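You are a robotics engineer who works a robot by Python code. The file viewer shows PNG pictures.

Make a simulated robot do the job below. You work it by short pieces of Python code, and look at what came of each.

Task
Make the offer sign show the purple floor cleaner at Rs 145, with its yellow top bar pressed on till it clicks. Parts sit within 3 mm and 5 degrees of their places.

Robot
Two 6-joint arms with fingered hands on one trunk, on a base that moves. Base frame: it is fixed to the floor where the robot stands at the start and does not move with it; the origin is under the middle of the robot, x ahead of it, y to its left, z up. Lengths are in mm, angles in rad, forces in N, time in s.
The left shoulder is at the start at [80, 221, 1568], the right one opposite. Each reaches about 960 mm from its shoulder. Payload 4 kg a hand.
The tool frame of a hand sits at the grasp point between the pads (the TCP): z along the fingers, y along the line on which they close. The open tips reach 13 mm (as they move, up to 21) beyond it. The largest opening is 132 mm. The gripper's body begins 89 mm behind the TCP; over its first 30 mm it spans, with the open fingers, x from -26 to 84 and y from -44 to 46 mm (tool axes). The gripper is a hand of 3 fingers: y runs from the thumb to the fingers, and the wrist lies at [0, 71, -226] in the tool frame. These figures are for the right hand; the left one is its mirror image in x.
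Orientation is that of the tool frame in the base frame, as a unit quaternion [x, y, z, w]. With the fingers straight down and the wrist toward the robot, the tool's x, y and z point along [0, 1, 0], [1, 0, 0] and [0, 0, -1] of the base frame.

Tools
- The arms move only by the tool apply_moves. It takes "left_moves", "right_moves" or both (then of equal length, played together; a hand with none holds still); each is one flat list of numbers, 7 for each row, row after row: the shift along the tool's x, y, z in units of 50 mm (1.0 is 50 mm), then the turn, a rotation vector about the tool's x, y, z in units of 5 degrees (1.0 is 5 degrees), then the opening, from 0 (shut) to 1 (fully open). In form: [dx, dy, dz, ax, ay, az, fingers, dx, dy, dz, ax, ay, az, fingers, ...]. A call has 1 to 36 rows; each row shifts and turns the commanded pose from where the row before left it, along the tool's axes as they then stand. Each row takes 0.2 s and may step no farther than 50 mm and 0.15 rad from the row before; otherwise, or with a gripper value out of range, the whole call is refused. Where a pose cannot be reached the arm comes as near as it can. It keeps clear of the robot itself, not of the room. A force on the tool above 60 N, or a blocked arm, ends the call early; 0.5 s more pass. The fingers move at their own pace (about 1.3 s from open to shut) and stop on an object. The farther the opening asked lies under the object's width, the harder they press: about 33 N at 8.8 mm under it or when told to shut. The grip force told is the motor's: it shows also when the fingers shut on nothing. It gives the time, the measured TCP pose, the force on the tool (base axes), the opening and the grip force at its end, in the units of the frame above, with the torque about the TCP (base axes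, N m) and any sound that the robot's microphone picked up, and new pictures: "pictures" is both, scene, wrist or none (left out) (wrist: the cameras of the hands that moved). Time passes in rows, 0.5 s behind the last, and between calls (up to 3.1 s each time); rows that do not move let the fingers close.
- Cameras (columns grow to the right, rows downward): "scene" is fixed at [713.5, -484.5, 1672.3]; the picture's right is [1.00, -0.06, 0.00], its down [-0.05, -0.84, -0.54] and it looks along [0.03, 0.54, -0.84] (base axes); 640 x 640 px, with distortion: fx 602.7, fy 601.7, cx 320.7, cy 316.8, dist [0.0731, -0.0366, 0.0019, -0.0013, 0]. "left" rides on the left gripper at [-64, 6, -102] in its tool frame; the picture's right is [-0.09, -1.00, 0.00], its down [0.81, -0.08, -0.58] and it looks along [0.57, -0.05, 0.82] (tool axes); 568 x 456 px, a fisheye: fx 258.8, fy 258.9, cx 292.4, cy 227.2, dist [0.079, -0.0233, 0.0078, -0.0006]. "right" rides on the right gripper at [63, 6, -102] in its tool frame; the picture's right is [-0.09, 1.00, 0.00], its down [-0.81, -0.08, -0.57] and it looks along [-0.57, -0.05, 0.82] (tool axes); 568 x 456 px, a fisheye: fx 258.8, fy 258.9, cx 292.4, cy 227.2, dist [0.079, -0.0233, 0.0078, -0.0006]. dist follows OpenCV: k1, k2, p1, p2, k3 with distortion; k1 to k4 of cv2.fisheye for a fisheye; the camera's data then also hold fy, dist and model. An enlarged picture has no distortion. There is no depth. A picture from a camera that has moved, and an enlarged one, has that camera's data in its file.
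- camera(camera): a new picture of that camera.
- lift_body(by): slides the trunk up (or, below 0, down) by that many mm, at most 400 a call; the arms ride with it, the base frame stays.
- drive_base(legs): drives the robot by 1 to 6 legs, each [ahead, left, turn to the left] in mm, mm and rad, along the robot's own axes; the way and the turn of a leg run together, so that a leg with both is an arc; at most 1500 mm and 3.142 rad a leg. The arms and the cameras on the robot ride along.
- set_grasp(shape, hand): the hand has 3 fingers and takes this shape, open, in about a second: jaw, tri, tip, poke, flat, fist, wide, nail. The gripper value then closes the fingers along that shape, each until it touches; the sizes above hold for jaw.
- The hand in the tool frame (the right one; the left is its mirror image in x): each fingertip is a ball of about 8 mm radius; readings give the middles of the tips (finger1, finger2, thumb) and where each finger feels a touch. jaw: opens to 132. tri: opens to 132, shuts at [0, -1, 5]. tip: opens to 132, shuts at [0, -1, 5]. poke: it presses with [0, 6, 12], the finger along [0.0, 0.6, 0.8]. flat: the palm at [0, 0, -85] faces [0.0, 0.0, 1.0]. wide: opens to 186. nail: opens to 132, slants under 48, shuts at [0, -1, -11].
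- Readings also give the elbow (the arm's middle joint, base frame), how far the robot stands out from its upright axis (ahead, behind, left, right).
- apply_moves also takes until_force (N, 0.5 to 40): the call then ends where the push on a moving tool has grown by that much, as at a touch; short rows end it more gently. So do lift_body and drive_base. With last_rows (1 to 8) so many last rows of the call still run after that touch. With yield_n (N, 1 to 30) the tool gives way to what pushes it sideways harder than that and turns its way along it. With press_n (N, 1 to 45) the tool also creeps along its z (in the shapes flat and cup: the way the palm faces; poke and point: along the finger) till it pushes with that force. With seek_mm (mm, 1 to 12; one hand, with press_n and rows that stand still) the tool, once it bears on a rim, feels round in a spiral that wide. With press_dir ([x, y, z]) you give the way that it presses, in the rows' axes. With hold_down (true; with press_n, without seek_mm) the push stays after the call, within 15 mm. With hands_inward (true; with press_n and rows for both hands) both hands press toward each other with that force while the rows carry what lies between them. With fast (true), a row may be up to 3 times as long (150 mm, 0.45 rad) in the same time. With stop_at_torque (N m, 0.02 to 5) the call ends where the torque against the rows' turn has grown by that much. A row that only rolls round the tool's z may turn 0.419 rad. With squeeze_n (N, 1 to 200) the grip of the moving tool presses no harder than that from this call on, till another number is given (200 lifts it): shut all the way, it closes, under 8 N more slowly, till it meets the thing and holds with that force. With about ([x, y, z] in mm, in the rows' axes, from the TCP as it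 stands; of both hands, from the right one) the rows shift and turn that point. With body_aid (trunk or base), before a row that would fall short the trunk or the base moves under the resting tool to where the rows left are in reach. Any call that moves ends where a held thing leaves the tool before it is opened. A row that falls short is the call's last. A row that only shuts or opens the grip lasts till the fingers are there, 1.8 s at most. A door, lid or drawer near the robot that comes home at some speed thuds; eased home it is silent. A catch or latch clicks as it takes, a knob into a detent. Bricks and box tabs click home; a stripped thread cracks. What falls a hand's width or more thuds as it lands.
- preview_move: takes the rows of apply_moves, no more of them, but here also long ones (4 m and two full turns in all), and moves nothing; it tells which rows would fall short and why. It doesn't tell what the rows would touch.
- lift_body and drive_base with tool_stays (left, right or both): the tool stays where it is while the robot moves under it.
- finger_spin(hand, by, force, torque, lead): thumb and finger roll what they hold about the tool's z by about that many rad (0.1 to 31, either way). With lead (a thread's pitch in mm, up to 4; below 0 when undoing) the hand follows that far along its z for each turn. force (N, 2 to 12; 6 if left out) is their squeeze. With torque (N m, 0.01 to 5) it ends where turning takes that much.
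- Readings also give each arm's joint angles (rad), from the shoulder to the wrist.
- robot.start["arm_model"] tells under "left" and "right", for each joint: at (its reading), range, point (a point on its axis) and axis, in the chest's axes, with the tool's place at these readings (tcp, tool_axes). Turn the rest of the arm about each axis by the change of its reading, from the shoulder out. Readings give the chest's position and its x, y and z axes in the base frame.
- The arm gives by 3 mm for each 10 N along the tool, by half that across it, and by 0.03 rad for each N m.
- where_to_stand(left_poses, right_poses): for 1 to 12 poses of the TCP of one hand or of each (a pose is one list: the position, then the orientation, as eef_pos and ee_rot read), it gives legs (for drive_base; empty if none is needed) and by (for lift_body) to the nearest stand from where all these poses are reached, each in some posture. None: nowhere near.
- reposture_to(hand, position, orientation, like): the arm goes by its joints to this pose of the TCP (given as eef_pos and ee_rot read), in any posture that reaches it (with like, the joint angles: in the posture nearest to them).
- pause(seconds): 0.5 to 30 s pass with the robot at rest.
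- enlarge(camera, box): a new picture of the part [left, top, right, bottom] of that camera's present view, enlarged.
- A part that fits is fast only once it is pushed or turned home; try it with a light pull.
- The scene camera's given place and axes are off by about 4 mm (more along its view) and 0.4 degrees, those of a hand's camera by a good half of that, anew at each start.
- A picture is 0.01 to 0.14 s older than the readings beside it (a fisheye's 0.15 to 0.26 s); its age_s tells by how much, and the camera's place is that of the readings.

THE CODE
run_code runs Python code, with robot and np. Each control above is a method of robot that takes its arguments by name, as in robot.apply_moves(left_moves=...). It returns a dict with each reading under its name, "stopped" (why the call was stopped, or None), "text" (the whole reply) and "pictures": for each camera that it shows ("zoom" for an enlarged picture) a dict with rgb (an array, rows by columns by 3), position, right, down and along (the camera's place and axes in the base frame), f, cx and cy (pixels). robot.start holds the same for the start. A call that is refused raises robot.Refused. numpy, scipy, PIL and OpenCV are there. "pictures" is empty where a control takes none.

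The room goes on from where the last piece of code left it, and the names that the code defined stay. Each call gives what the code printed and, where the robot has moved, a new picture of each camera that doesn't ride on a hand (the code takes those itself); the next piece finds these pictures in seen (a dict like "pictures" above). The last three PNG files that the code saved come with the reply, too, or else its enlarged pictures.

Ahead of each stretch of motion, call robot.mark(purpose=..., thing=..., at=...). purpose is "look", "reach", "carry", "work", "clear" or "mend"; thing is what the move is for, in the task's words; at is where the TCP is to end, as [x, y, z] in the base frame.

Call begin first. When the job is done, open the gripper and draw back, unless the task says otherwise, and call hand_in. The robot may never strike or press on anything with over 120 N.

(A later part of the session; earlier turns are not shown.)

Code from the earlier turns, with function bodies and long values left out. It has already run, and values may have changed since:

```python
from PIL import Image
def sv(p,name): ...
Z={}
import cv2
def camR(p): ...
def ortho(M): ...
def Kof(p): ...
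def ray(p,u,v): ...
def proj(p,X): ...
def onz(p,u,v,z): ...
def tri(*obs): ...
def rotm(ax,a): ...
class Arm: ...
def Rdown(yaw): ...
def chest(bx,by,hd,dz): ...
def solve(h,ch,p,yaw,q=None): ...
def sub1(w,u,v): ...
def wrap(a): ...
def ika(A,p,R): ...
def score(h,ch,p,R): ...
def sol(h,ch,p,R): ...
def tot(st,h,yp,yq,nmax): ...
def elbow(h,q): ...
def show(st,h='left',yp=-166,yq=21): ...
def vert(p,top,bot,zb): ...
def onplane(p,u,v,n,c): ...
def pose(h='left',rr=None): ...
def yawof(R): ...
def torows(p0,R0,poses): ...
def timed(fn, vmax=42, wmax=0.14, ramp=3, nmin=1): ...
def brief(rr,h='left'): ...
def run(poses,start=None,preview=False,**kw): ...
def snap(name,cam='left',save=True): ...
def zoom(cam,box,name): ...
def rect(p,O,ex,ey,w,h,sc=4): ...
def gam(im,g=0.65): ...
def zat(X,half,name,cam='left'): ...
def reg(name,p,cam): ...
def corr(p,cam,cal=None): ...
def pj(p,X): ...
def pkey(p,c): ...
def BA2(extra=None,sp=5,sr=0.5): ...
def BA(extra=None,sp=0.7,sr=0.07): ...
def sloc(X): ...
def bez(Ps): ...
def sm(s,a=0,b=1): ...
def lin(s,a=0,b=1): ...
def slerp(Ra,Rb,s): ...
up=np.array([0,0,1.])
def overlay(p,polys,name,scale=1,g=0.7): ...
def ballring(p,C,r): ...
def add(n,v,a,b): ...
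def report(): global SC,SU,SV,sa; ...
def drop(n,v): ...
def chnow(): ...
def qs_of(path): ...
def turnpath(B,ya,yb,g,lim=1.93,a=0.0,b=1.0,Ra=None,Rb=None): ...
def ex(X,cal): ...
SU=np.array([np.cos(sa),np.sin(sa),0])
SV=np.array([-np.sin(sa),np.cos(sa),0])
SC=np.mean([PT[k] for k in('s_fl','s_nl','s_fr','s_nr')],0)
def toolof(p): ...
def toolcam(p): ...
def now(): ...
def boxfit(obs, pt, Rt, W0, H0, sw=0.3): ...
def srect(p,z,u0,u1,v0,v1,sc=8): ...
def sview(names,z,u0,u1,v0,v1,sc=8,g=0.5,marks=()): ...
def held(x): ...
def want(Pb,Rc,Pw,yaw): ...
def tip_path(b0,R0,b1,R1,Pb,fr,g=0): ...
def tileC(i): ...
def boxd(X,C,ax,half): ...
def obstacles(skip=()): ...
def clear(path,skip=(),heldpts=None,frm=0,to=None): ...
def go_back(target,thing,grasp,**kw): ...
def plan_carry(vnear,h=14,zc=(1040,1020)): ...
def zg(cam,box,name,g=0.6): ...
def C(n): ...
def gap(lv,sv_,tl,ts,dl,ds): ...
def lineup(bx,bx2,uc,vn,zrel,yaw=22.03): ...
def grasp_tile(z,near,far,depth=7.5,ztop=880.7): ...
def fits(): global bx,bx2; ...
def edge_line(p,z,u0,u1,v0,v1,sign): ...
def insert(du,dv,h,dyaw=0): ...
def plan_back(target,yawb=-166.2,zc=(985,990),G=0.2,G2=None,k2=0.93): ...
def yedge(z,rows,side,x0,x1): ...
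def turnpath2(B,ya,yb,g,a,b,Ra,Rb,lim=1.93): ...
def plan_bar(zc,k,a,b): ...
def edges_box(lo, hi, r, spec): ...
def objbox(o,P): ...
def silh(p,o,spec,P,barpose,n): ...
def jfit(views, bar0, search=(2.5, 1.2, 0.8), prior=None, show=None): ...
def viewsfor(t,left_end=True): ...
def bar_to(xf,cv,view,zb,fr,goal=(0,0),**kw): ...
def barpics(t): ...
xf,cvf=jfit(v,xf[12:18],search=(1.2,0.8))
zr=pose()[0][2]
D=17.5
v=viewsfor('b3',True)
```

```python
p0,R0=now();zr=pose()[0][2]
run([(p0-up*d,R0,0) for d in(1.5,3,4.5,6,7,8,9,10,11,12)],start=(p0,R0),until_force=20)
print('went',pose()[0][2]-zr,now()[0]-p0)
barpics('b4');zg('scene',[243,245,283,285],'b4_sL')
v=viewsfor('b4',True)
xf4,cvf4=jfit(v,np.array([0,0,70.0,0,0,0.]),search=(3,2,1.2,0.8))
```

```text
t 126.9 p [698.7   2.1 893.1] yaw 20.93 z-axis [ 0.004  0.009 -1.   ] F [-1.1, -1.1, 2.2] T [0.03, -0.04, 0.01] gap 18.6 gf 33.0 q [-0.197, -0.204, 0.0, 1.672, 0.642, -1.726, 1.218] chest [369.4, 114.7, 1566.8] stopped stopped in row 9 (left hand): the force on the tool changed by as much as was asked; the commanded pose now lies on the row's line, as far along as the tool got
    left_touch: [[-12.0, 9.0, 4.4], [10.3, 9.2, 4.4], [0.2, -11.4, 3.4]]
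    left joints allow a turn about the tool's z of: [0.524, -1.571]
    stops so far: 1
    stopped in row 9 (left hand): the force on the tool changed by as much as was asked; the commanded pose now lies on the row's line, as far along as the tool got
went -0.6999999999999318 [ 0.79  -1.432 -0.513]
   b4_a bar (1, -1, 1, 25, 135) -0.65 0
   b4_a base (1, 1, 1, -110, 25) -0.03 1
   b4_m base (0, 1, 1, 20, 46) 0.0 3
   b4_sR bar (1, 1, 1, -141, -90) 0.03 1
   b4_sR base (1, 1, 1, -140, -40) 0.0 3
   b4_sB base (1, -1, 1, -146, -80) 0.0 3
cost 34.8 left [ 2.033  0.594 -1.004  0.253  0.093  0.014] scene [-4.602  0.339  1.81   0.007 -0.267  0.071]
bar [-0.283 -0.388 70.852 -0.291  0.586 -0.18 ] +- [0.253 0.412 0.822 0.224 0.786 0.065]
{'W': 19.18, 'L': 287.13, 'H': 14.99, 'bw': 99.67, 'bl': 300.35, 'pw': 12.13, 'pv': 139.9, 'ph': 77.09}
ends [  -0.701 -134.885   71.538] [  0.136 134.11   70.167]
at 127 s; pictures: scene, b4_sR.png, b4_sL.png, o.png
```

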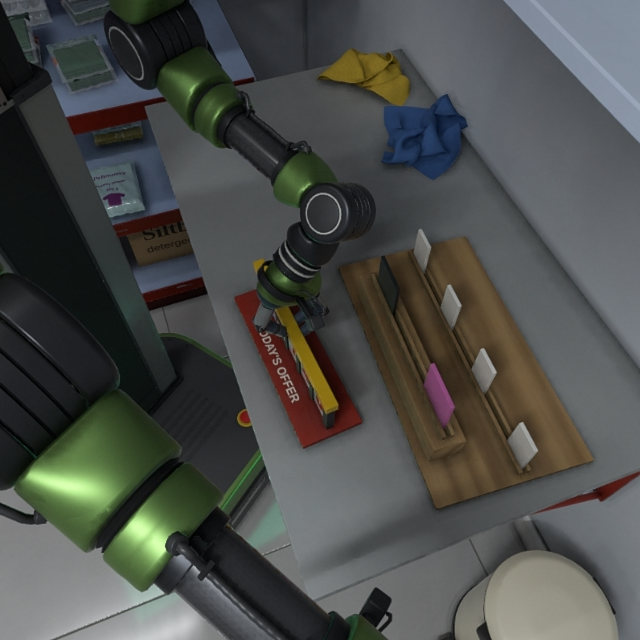

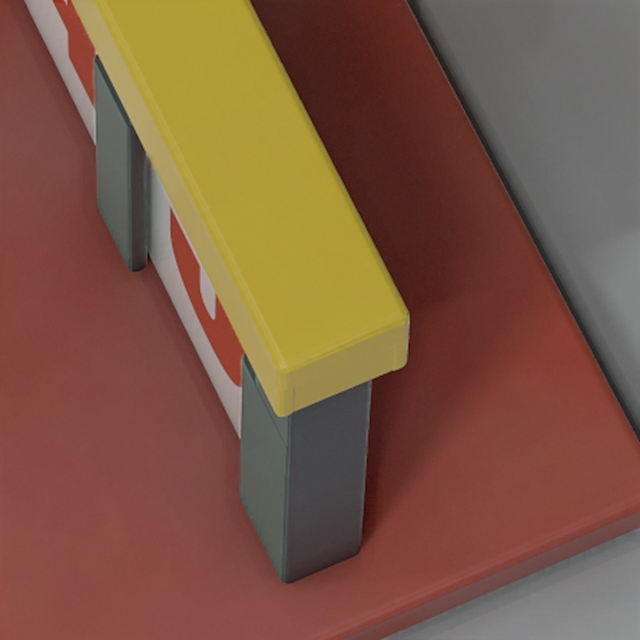

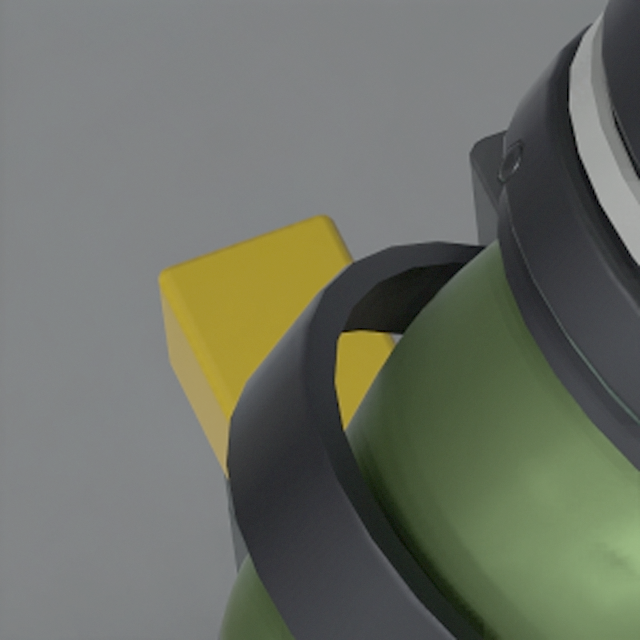

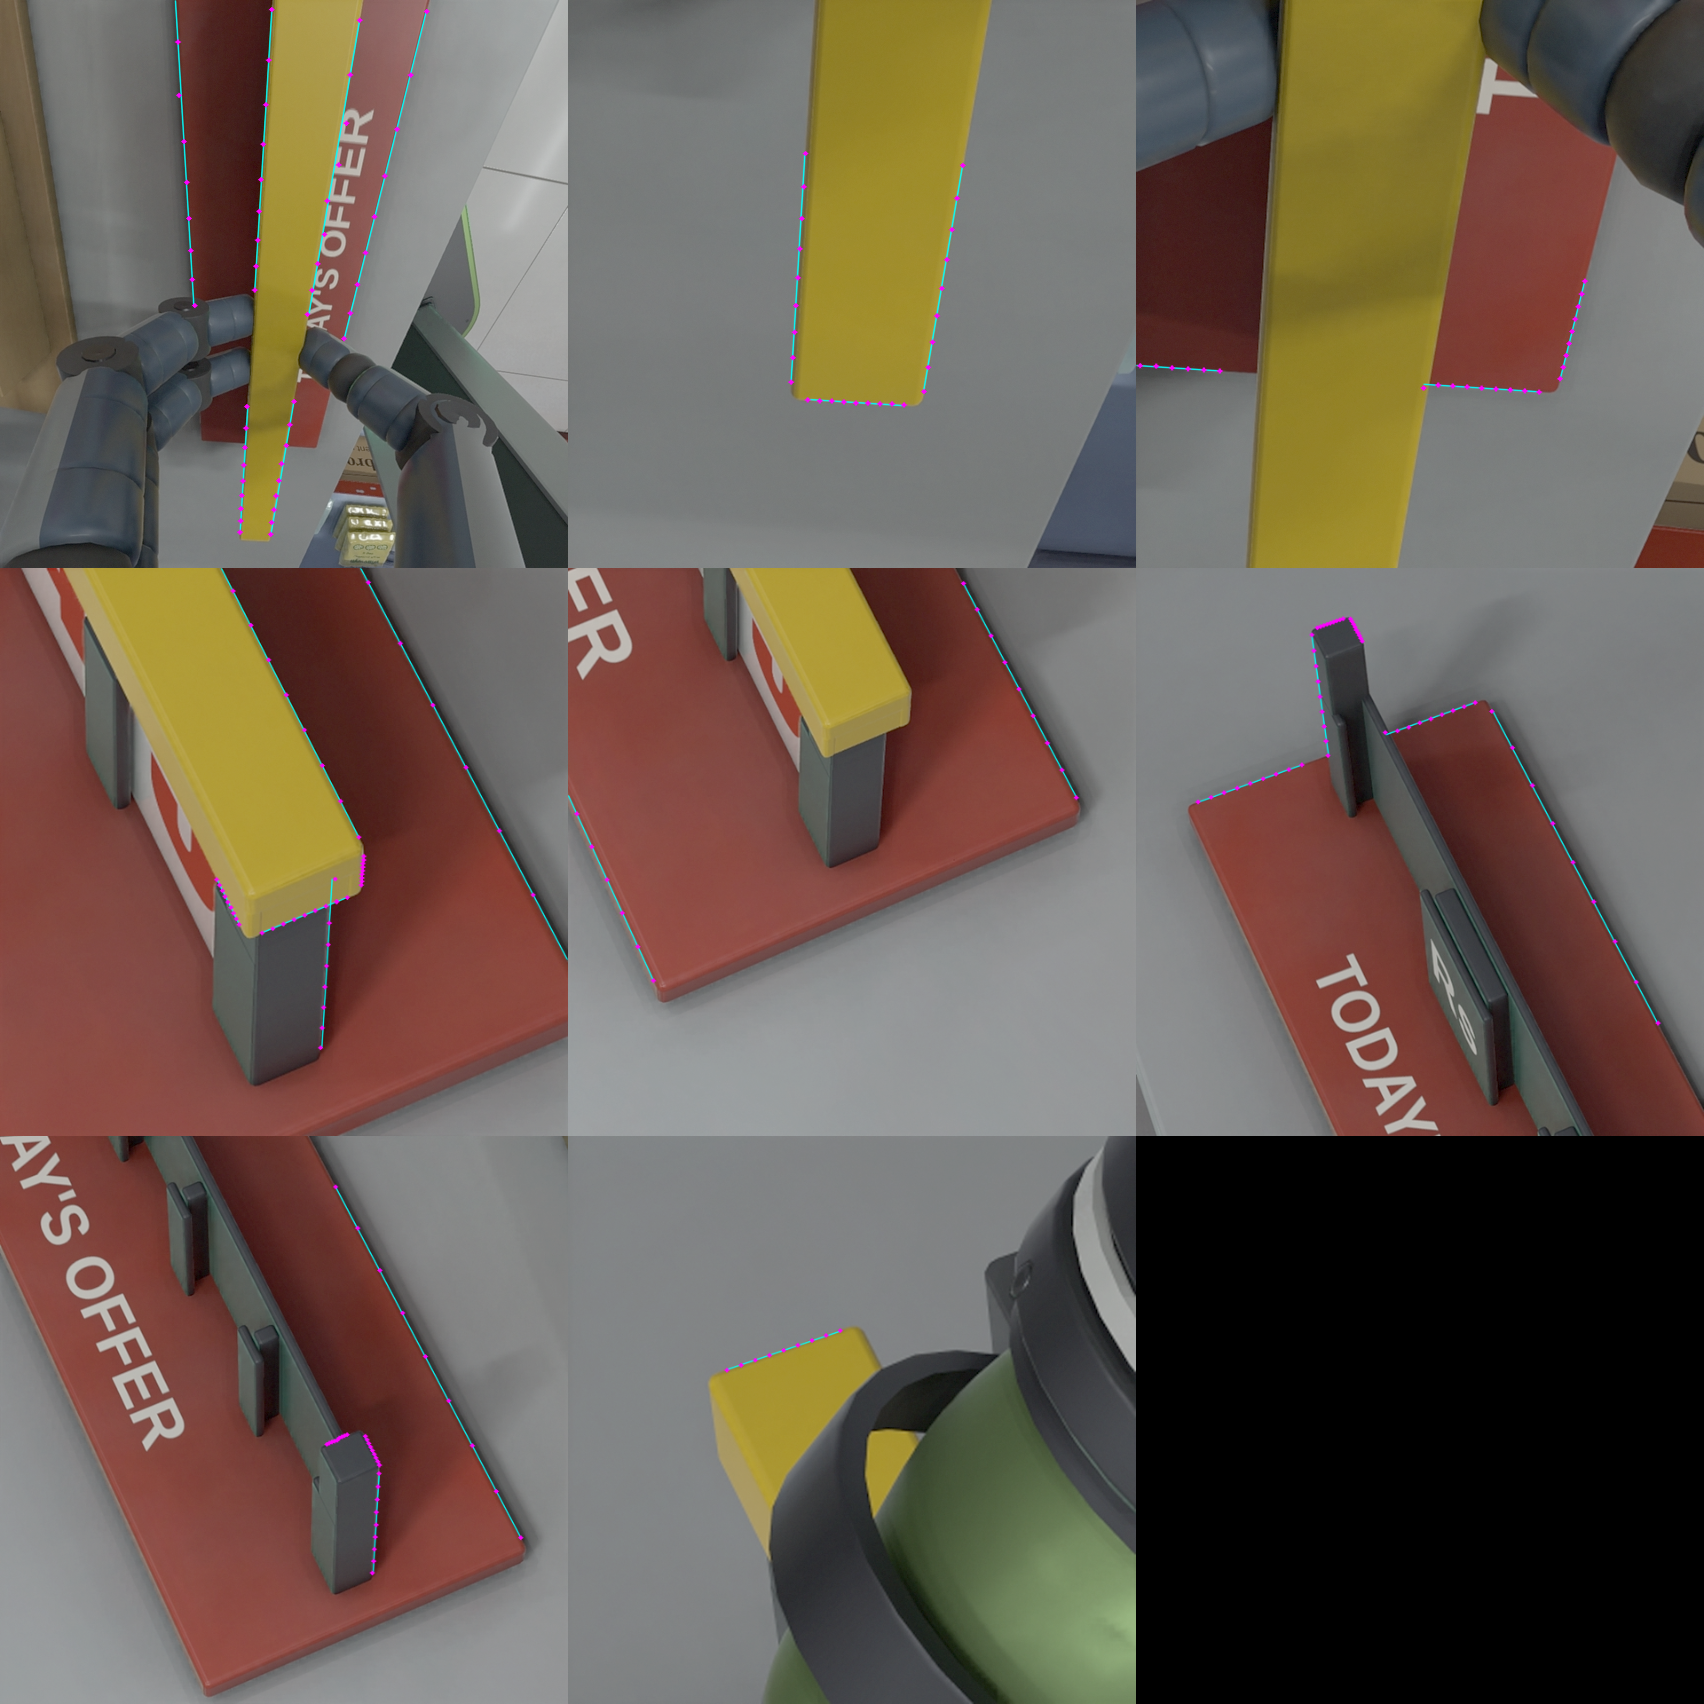

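```python
p0,R0=now()
run([(p0+up*d,R0,0) for d in(0.8,1.6,2.2,2.2,2.2,2.2)],start=(p0,R0))
zg('scene',[305,375,355,435],'b5_sR');zg('scene',[243,245,283,285],'b5_sL')
def shift(a,b,box):
    A=np.asarray(Z[a+'.png']['rgb']).astype(np.float32);B=np.asarray(Z[b+'.png']['rgb']).astype(np.float32);x0,y0,x1,y1=box
    A=(A[...,1]-A[...,2])[y0:y1,x0:x1];B=(B[...,1]-B[...,2])[y0:y1,x0:x1]
    return cv2.findTransformECC(A,B,np.eye(2,3,dtype=np.float32),cv2.MOTION_TRANSLATION)[1][:,2]
print('right end px',shift('b4_sR','b5_sR',(250,280,440,440)),'left end px',shift('b4_sL','b5_sL',(130,195,290,300)))
```

```text
t 128.1 p [698.6   2.3 893.4] yaw 20.87 z-axis [ 0.004  0.009 -1.   ] F [-1.4, -4.8, -0.9] T [0.02, -0.07, 0.01] gap 18.4 gf 32.4 q [-0.197, -0.206, 0.0, 1.676, 0.642, -1.726, 1.216] chest [369.3, 114.8, 1567.3] stopped None
    left_touch: [[-12.0, 8.7, 4.1], [11.5, 8.9, 4.3], [0.1, -10.2, 2.6]]
    left joints allow a turn about the tool's z of: [0.524, -1.571]
    stops so far: 1
right end px [-0.017 -0.027] left end px [-0.001 -0.062]
at 128 s; pictures: scene, b5_sR.png, b5_sL.png
```

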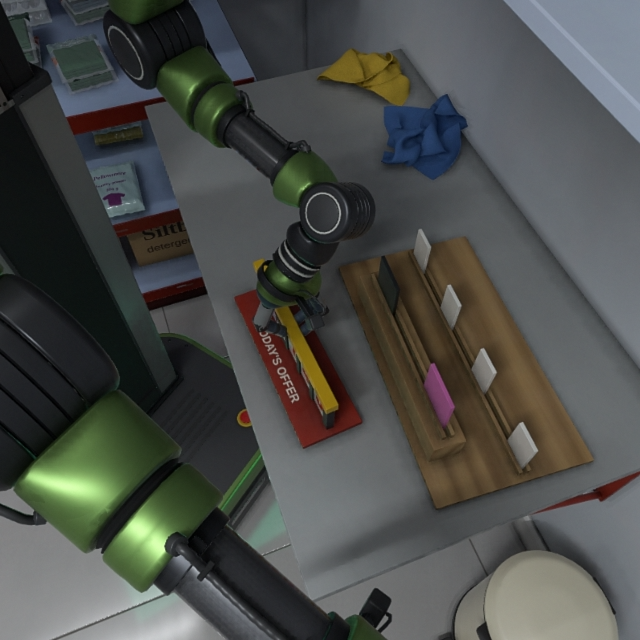

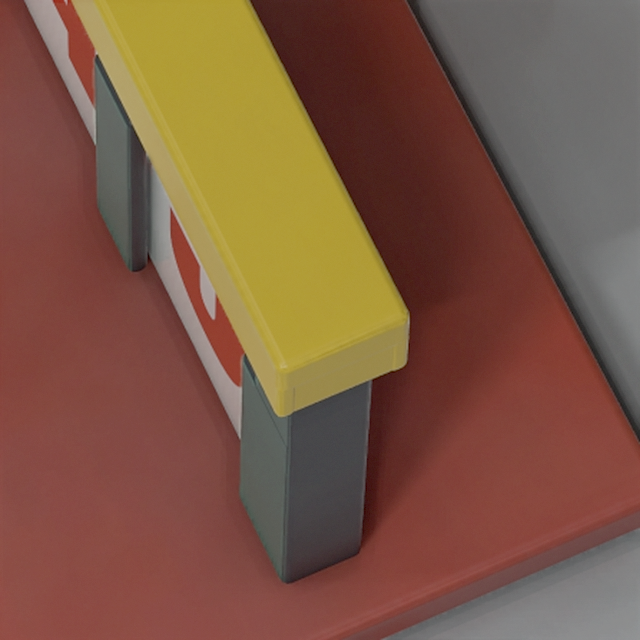

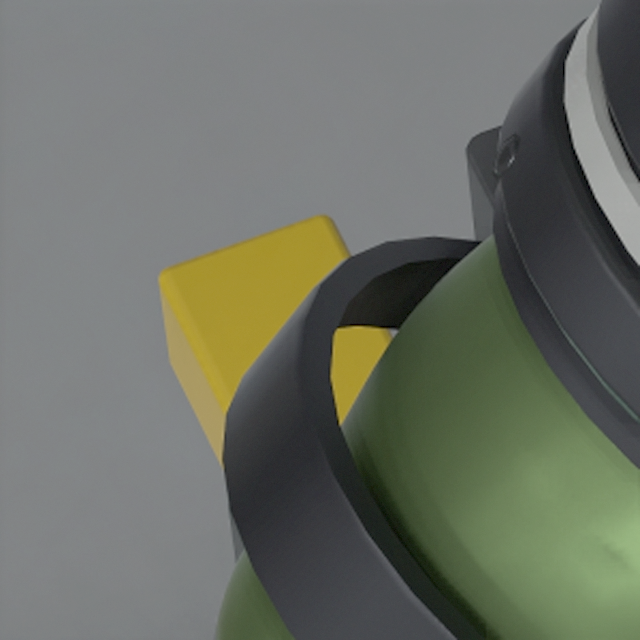

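```python
p0,R0=now()
run([(p0+up*d,R0,0) for d in(1.0,2.0,2.0,2.0,2.0)],start=(p0,R0))
zg('scene',[305,375,355,435],'b6_sR');zg('scene',[243,245,283,285],'b6_sL')
print('right end px',shift('b4_sR','b6_sR',(250,280,440,440)),'left end px',shift('b4_sL','b6_sL',(130,195,280,290)))
```

```text
t 129.2 p [699.5   2.1 893.9] yaw 20.93 z-axis [ 0.006  0.008 -1.   ] F [-0.8, -3.2, -6.8] T [0.0, -0.11, -0.01] gap 18.2 gf 33.8 q [-0.199, -0.206, 0.0, 1.677, 0.641, -1.728, 1.22] chest [369.8, 114.8, 1567.2] stopped None
    left_touch: [[-11.9, 9.0, 3.8], [11.3, 9.5, 3.2], [0.6, -10.3, 3.2]]
    left joints allow a turn about the tool's z of: [0.524, -1.571]
    stops so far: 1
right end px [-0.006 -0.03 ] left end px [-0.012 -0.117]
at 129 s; pictures: scene, b6_sR.png, b6_sL.png
```

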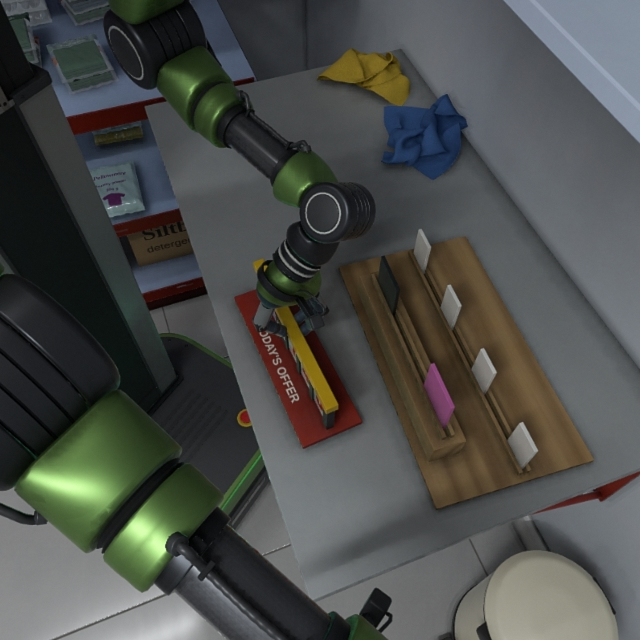

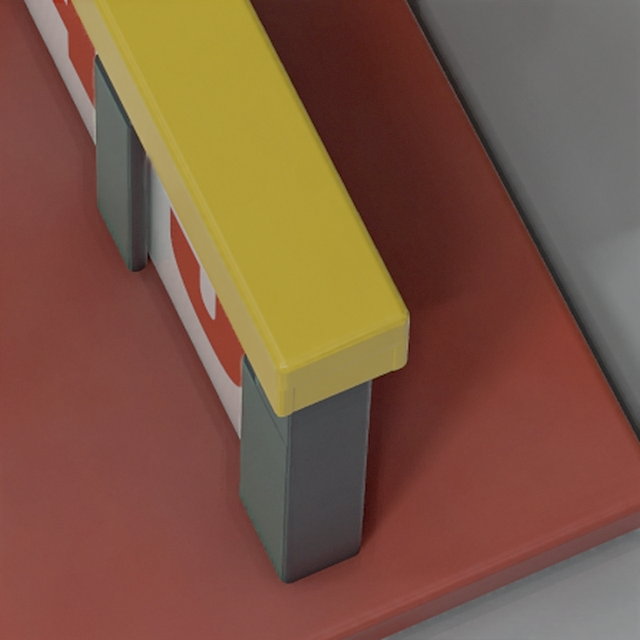

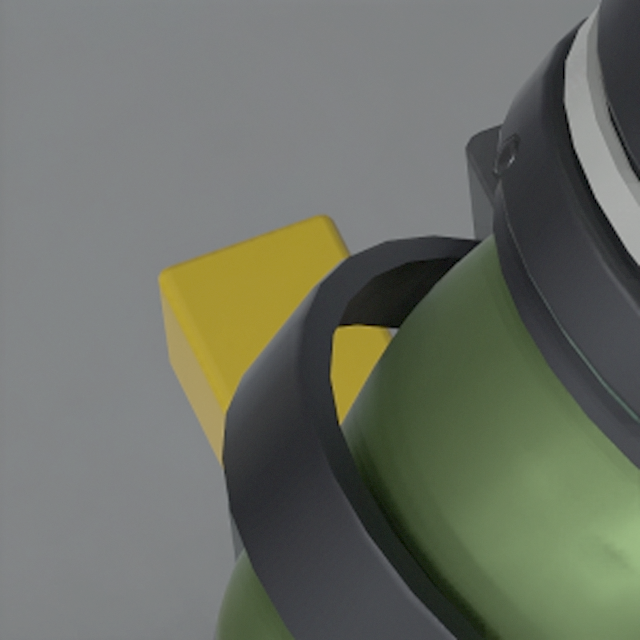

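```python
p0,R0=now()
pe=SC-55*SU+10*SV;pe[2]=995;Re=rotm(-SV,np.radians(20))@Rdown(21.5);print(Re[:,2])
pl=p0+8*up;B=bez([pl,pl+45*up,pe+25*SU-15*up,pe])
path=[(p0-1.5*up,R0,0.35),(p0-1.5*up,R0,0.35),(pl,R0,0.35)]+timed(lambda s:(B(s),slerp(R0,Re,sm(s,0.1,1)),0.35+0.65*lin(s,0.2,1)),vmax=28,ramp=2)
path[0]=(p0-1.5*up,R0,0.0)
Q=qs_of(path);print(Q.min(0),Q.max(0),len(path));clear(path,frm=3)
rows=torows(p0,R0,path);pv=robot.preview_move(left_moves=rows)['text'];print(pv)
if pv.startswith('every row'):
    robot.mark(purpose='clear',thing='yellow top bar',at=[float(x) for x in pe])
    run(path,start=(p0,R0))
    zg('scene',[225,245,375,455],'f_s');zg('left',[110,0,400,330],'f_l');zg('scene',[330,210,610,510],'f_r')
```

```text
[ 0.318  0.125 -0.94 ]
[ -0.662  -0.281   1.671   0.354  -1.807   1.228 183.226] [ -0.197  -0.192   2.077   0.651  -1.736   1.746 290.706] 9
{'sign': (23, 3)}
every row is in reach
left fingertips at the last pose, as now bent (base frame): [[663.0, -17.0, 999.0], [654.0, 6.0, 999.0], [632.0, -16.0, 990.0]]
t 132.4 p [645.1 -11.  997.7] yaw 21.39 z-axis [ 0.319  0.128 -0.939] F [-0.7, -0.3, 0.6] T [0.02, 0.0, 0.01] gap 130.6 gf 0.1 q [-0.675, -0.291, 0.0, 2.08, 0.347, -1.738, 1.752] chest [369.4, 115.3, 1567.4] stopped None
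    left joints allow a turn about the tool's z of: [0.349, -1.047]
    stops so far: 1
at 132 s; pictures: scene, f_s.png, f_l.png, f_r.png
```

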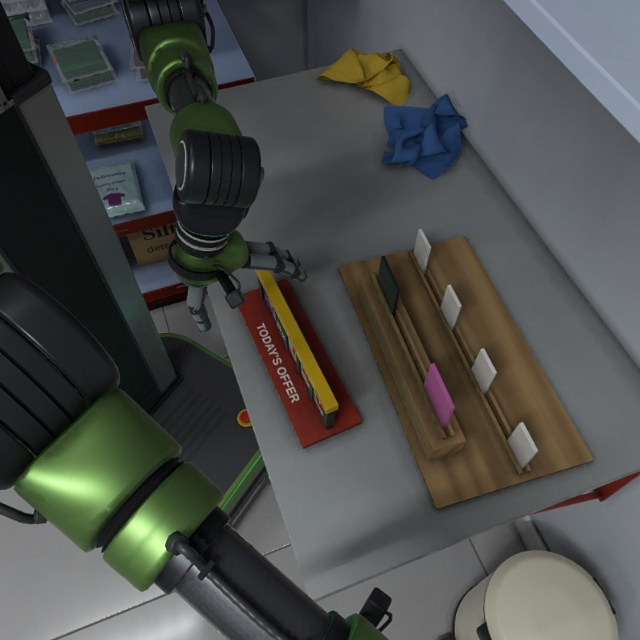

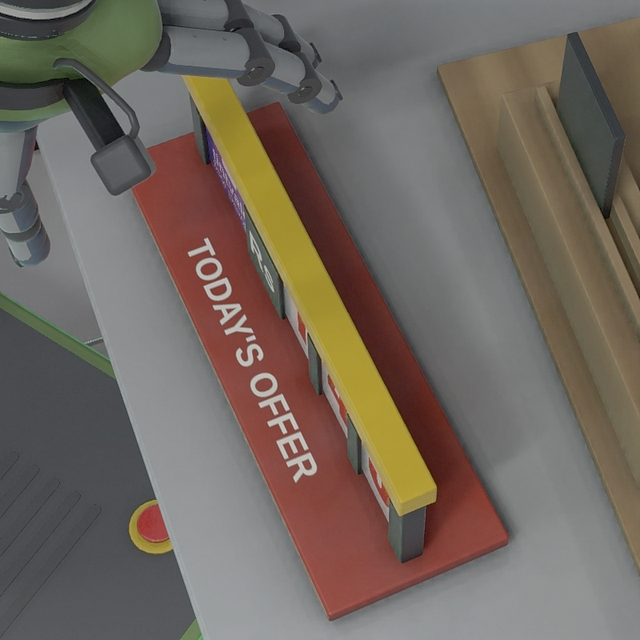

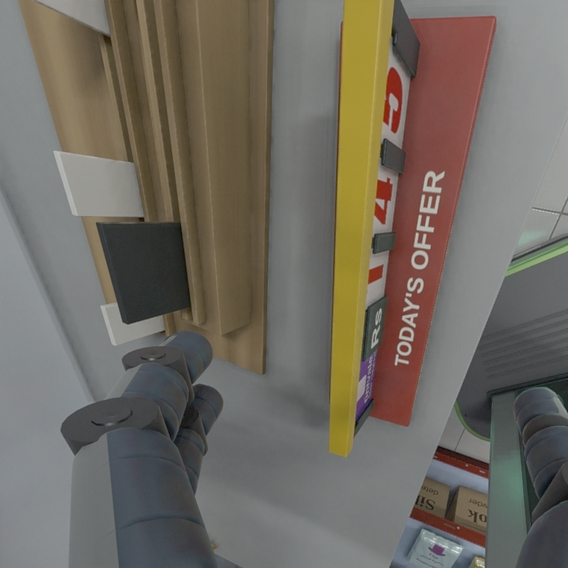

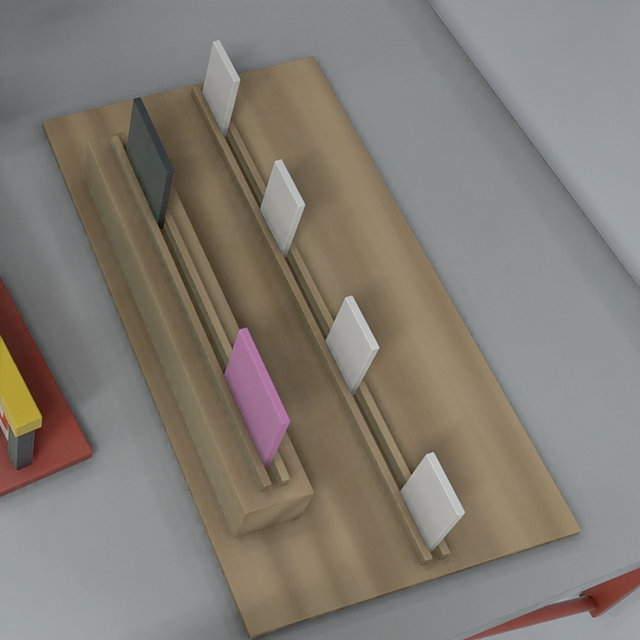

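```python
zg('left',[290,0,380,150],'f_1');zg('left',[280,120,370,270],'f_2');zg('scene',[305,375,355,435],'f_sR')
ims=[rect(C(n),SC-3*SU+155*SV+100*up,-SV,-up,310,110,4) for n in('f_l','f_1','f_2')]
im=ims[0].copy()
for i in ims[1:]:
    m=cv2.erode((i.sum(2)>0).astype(np.uint8),np.ones((5,5)))>0;im[m]=i[m]
Image.fromarray(gam(im.astype(float),0.6)).save('final.png')
print('bar end shift px',shift('b4_sR','f_sR',(250,280,440,440)))
```

```text
bar end shift px [ 0.086 -0.042]
at 132 s; pictures: f_2.png, f_sR.png, final.png
```

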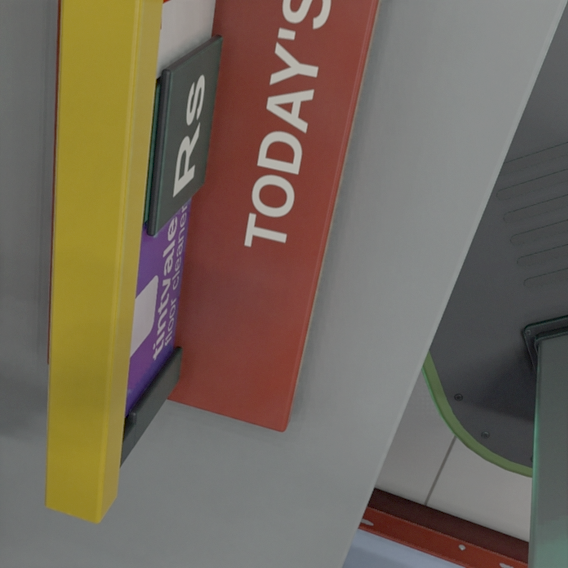

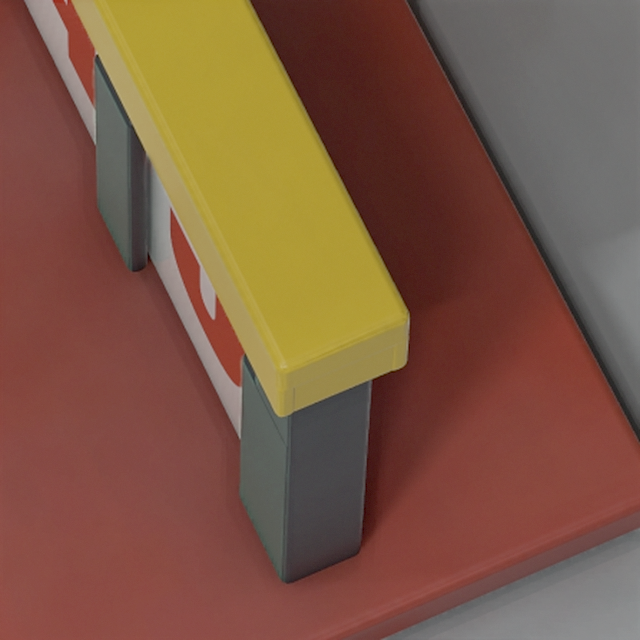

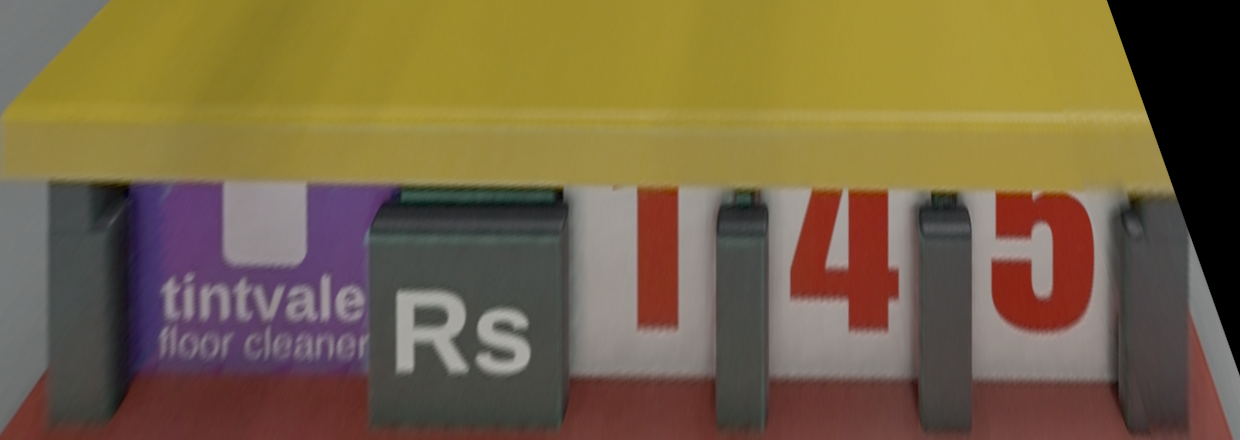

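Request:
hand_in()

```text
Handed in.
```

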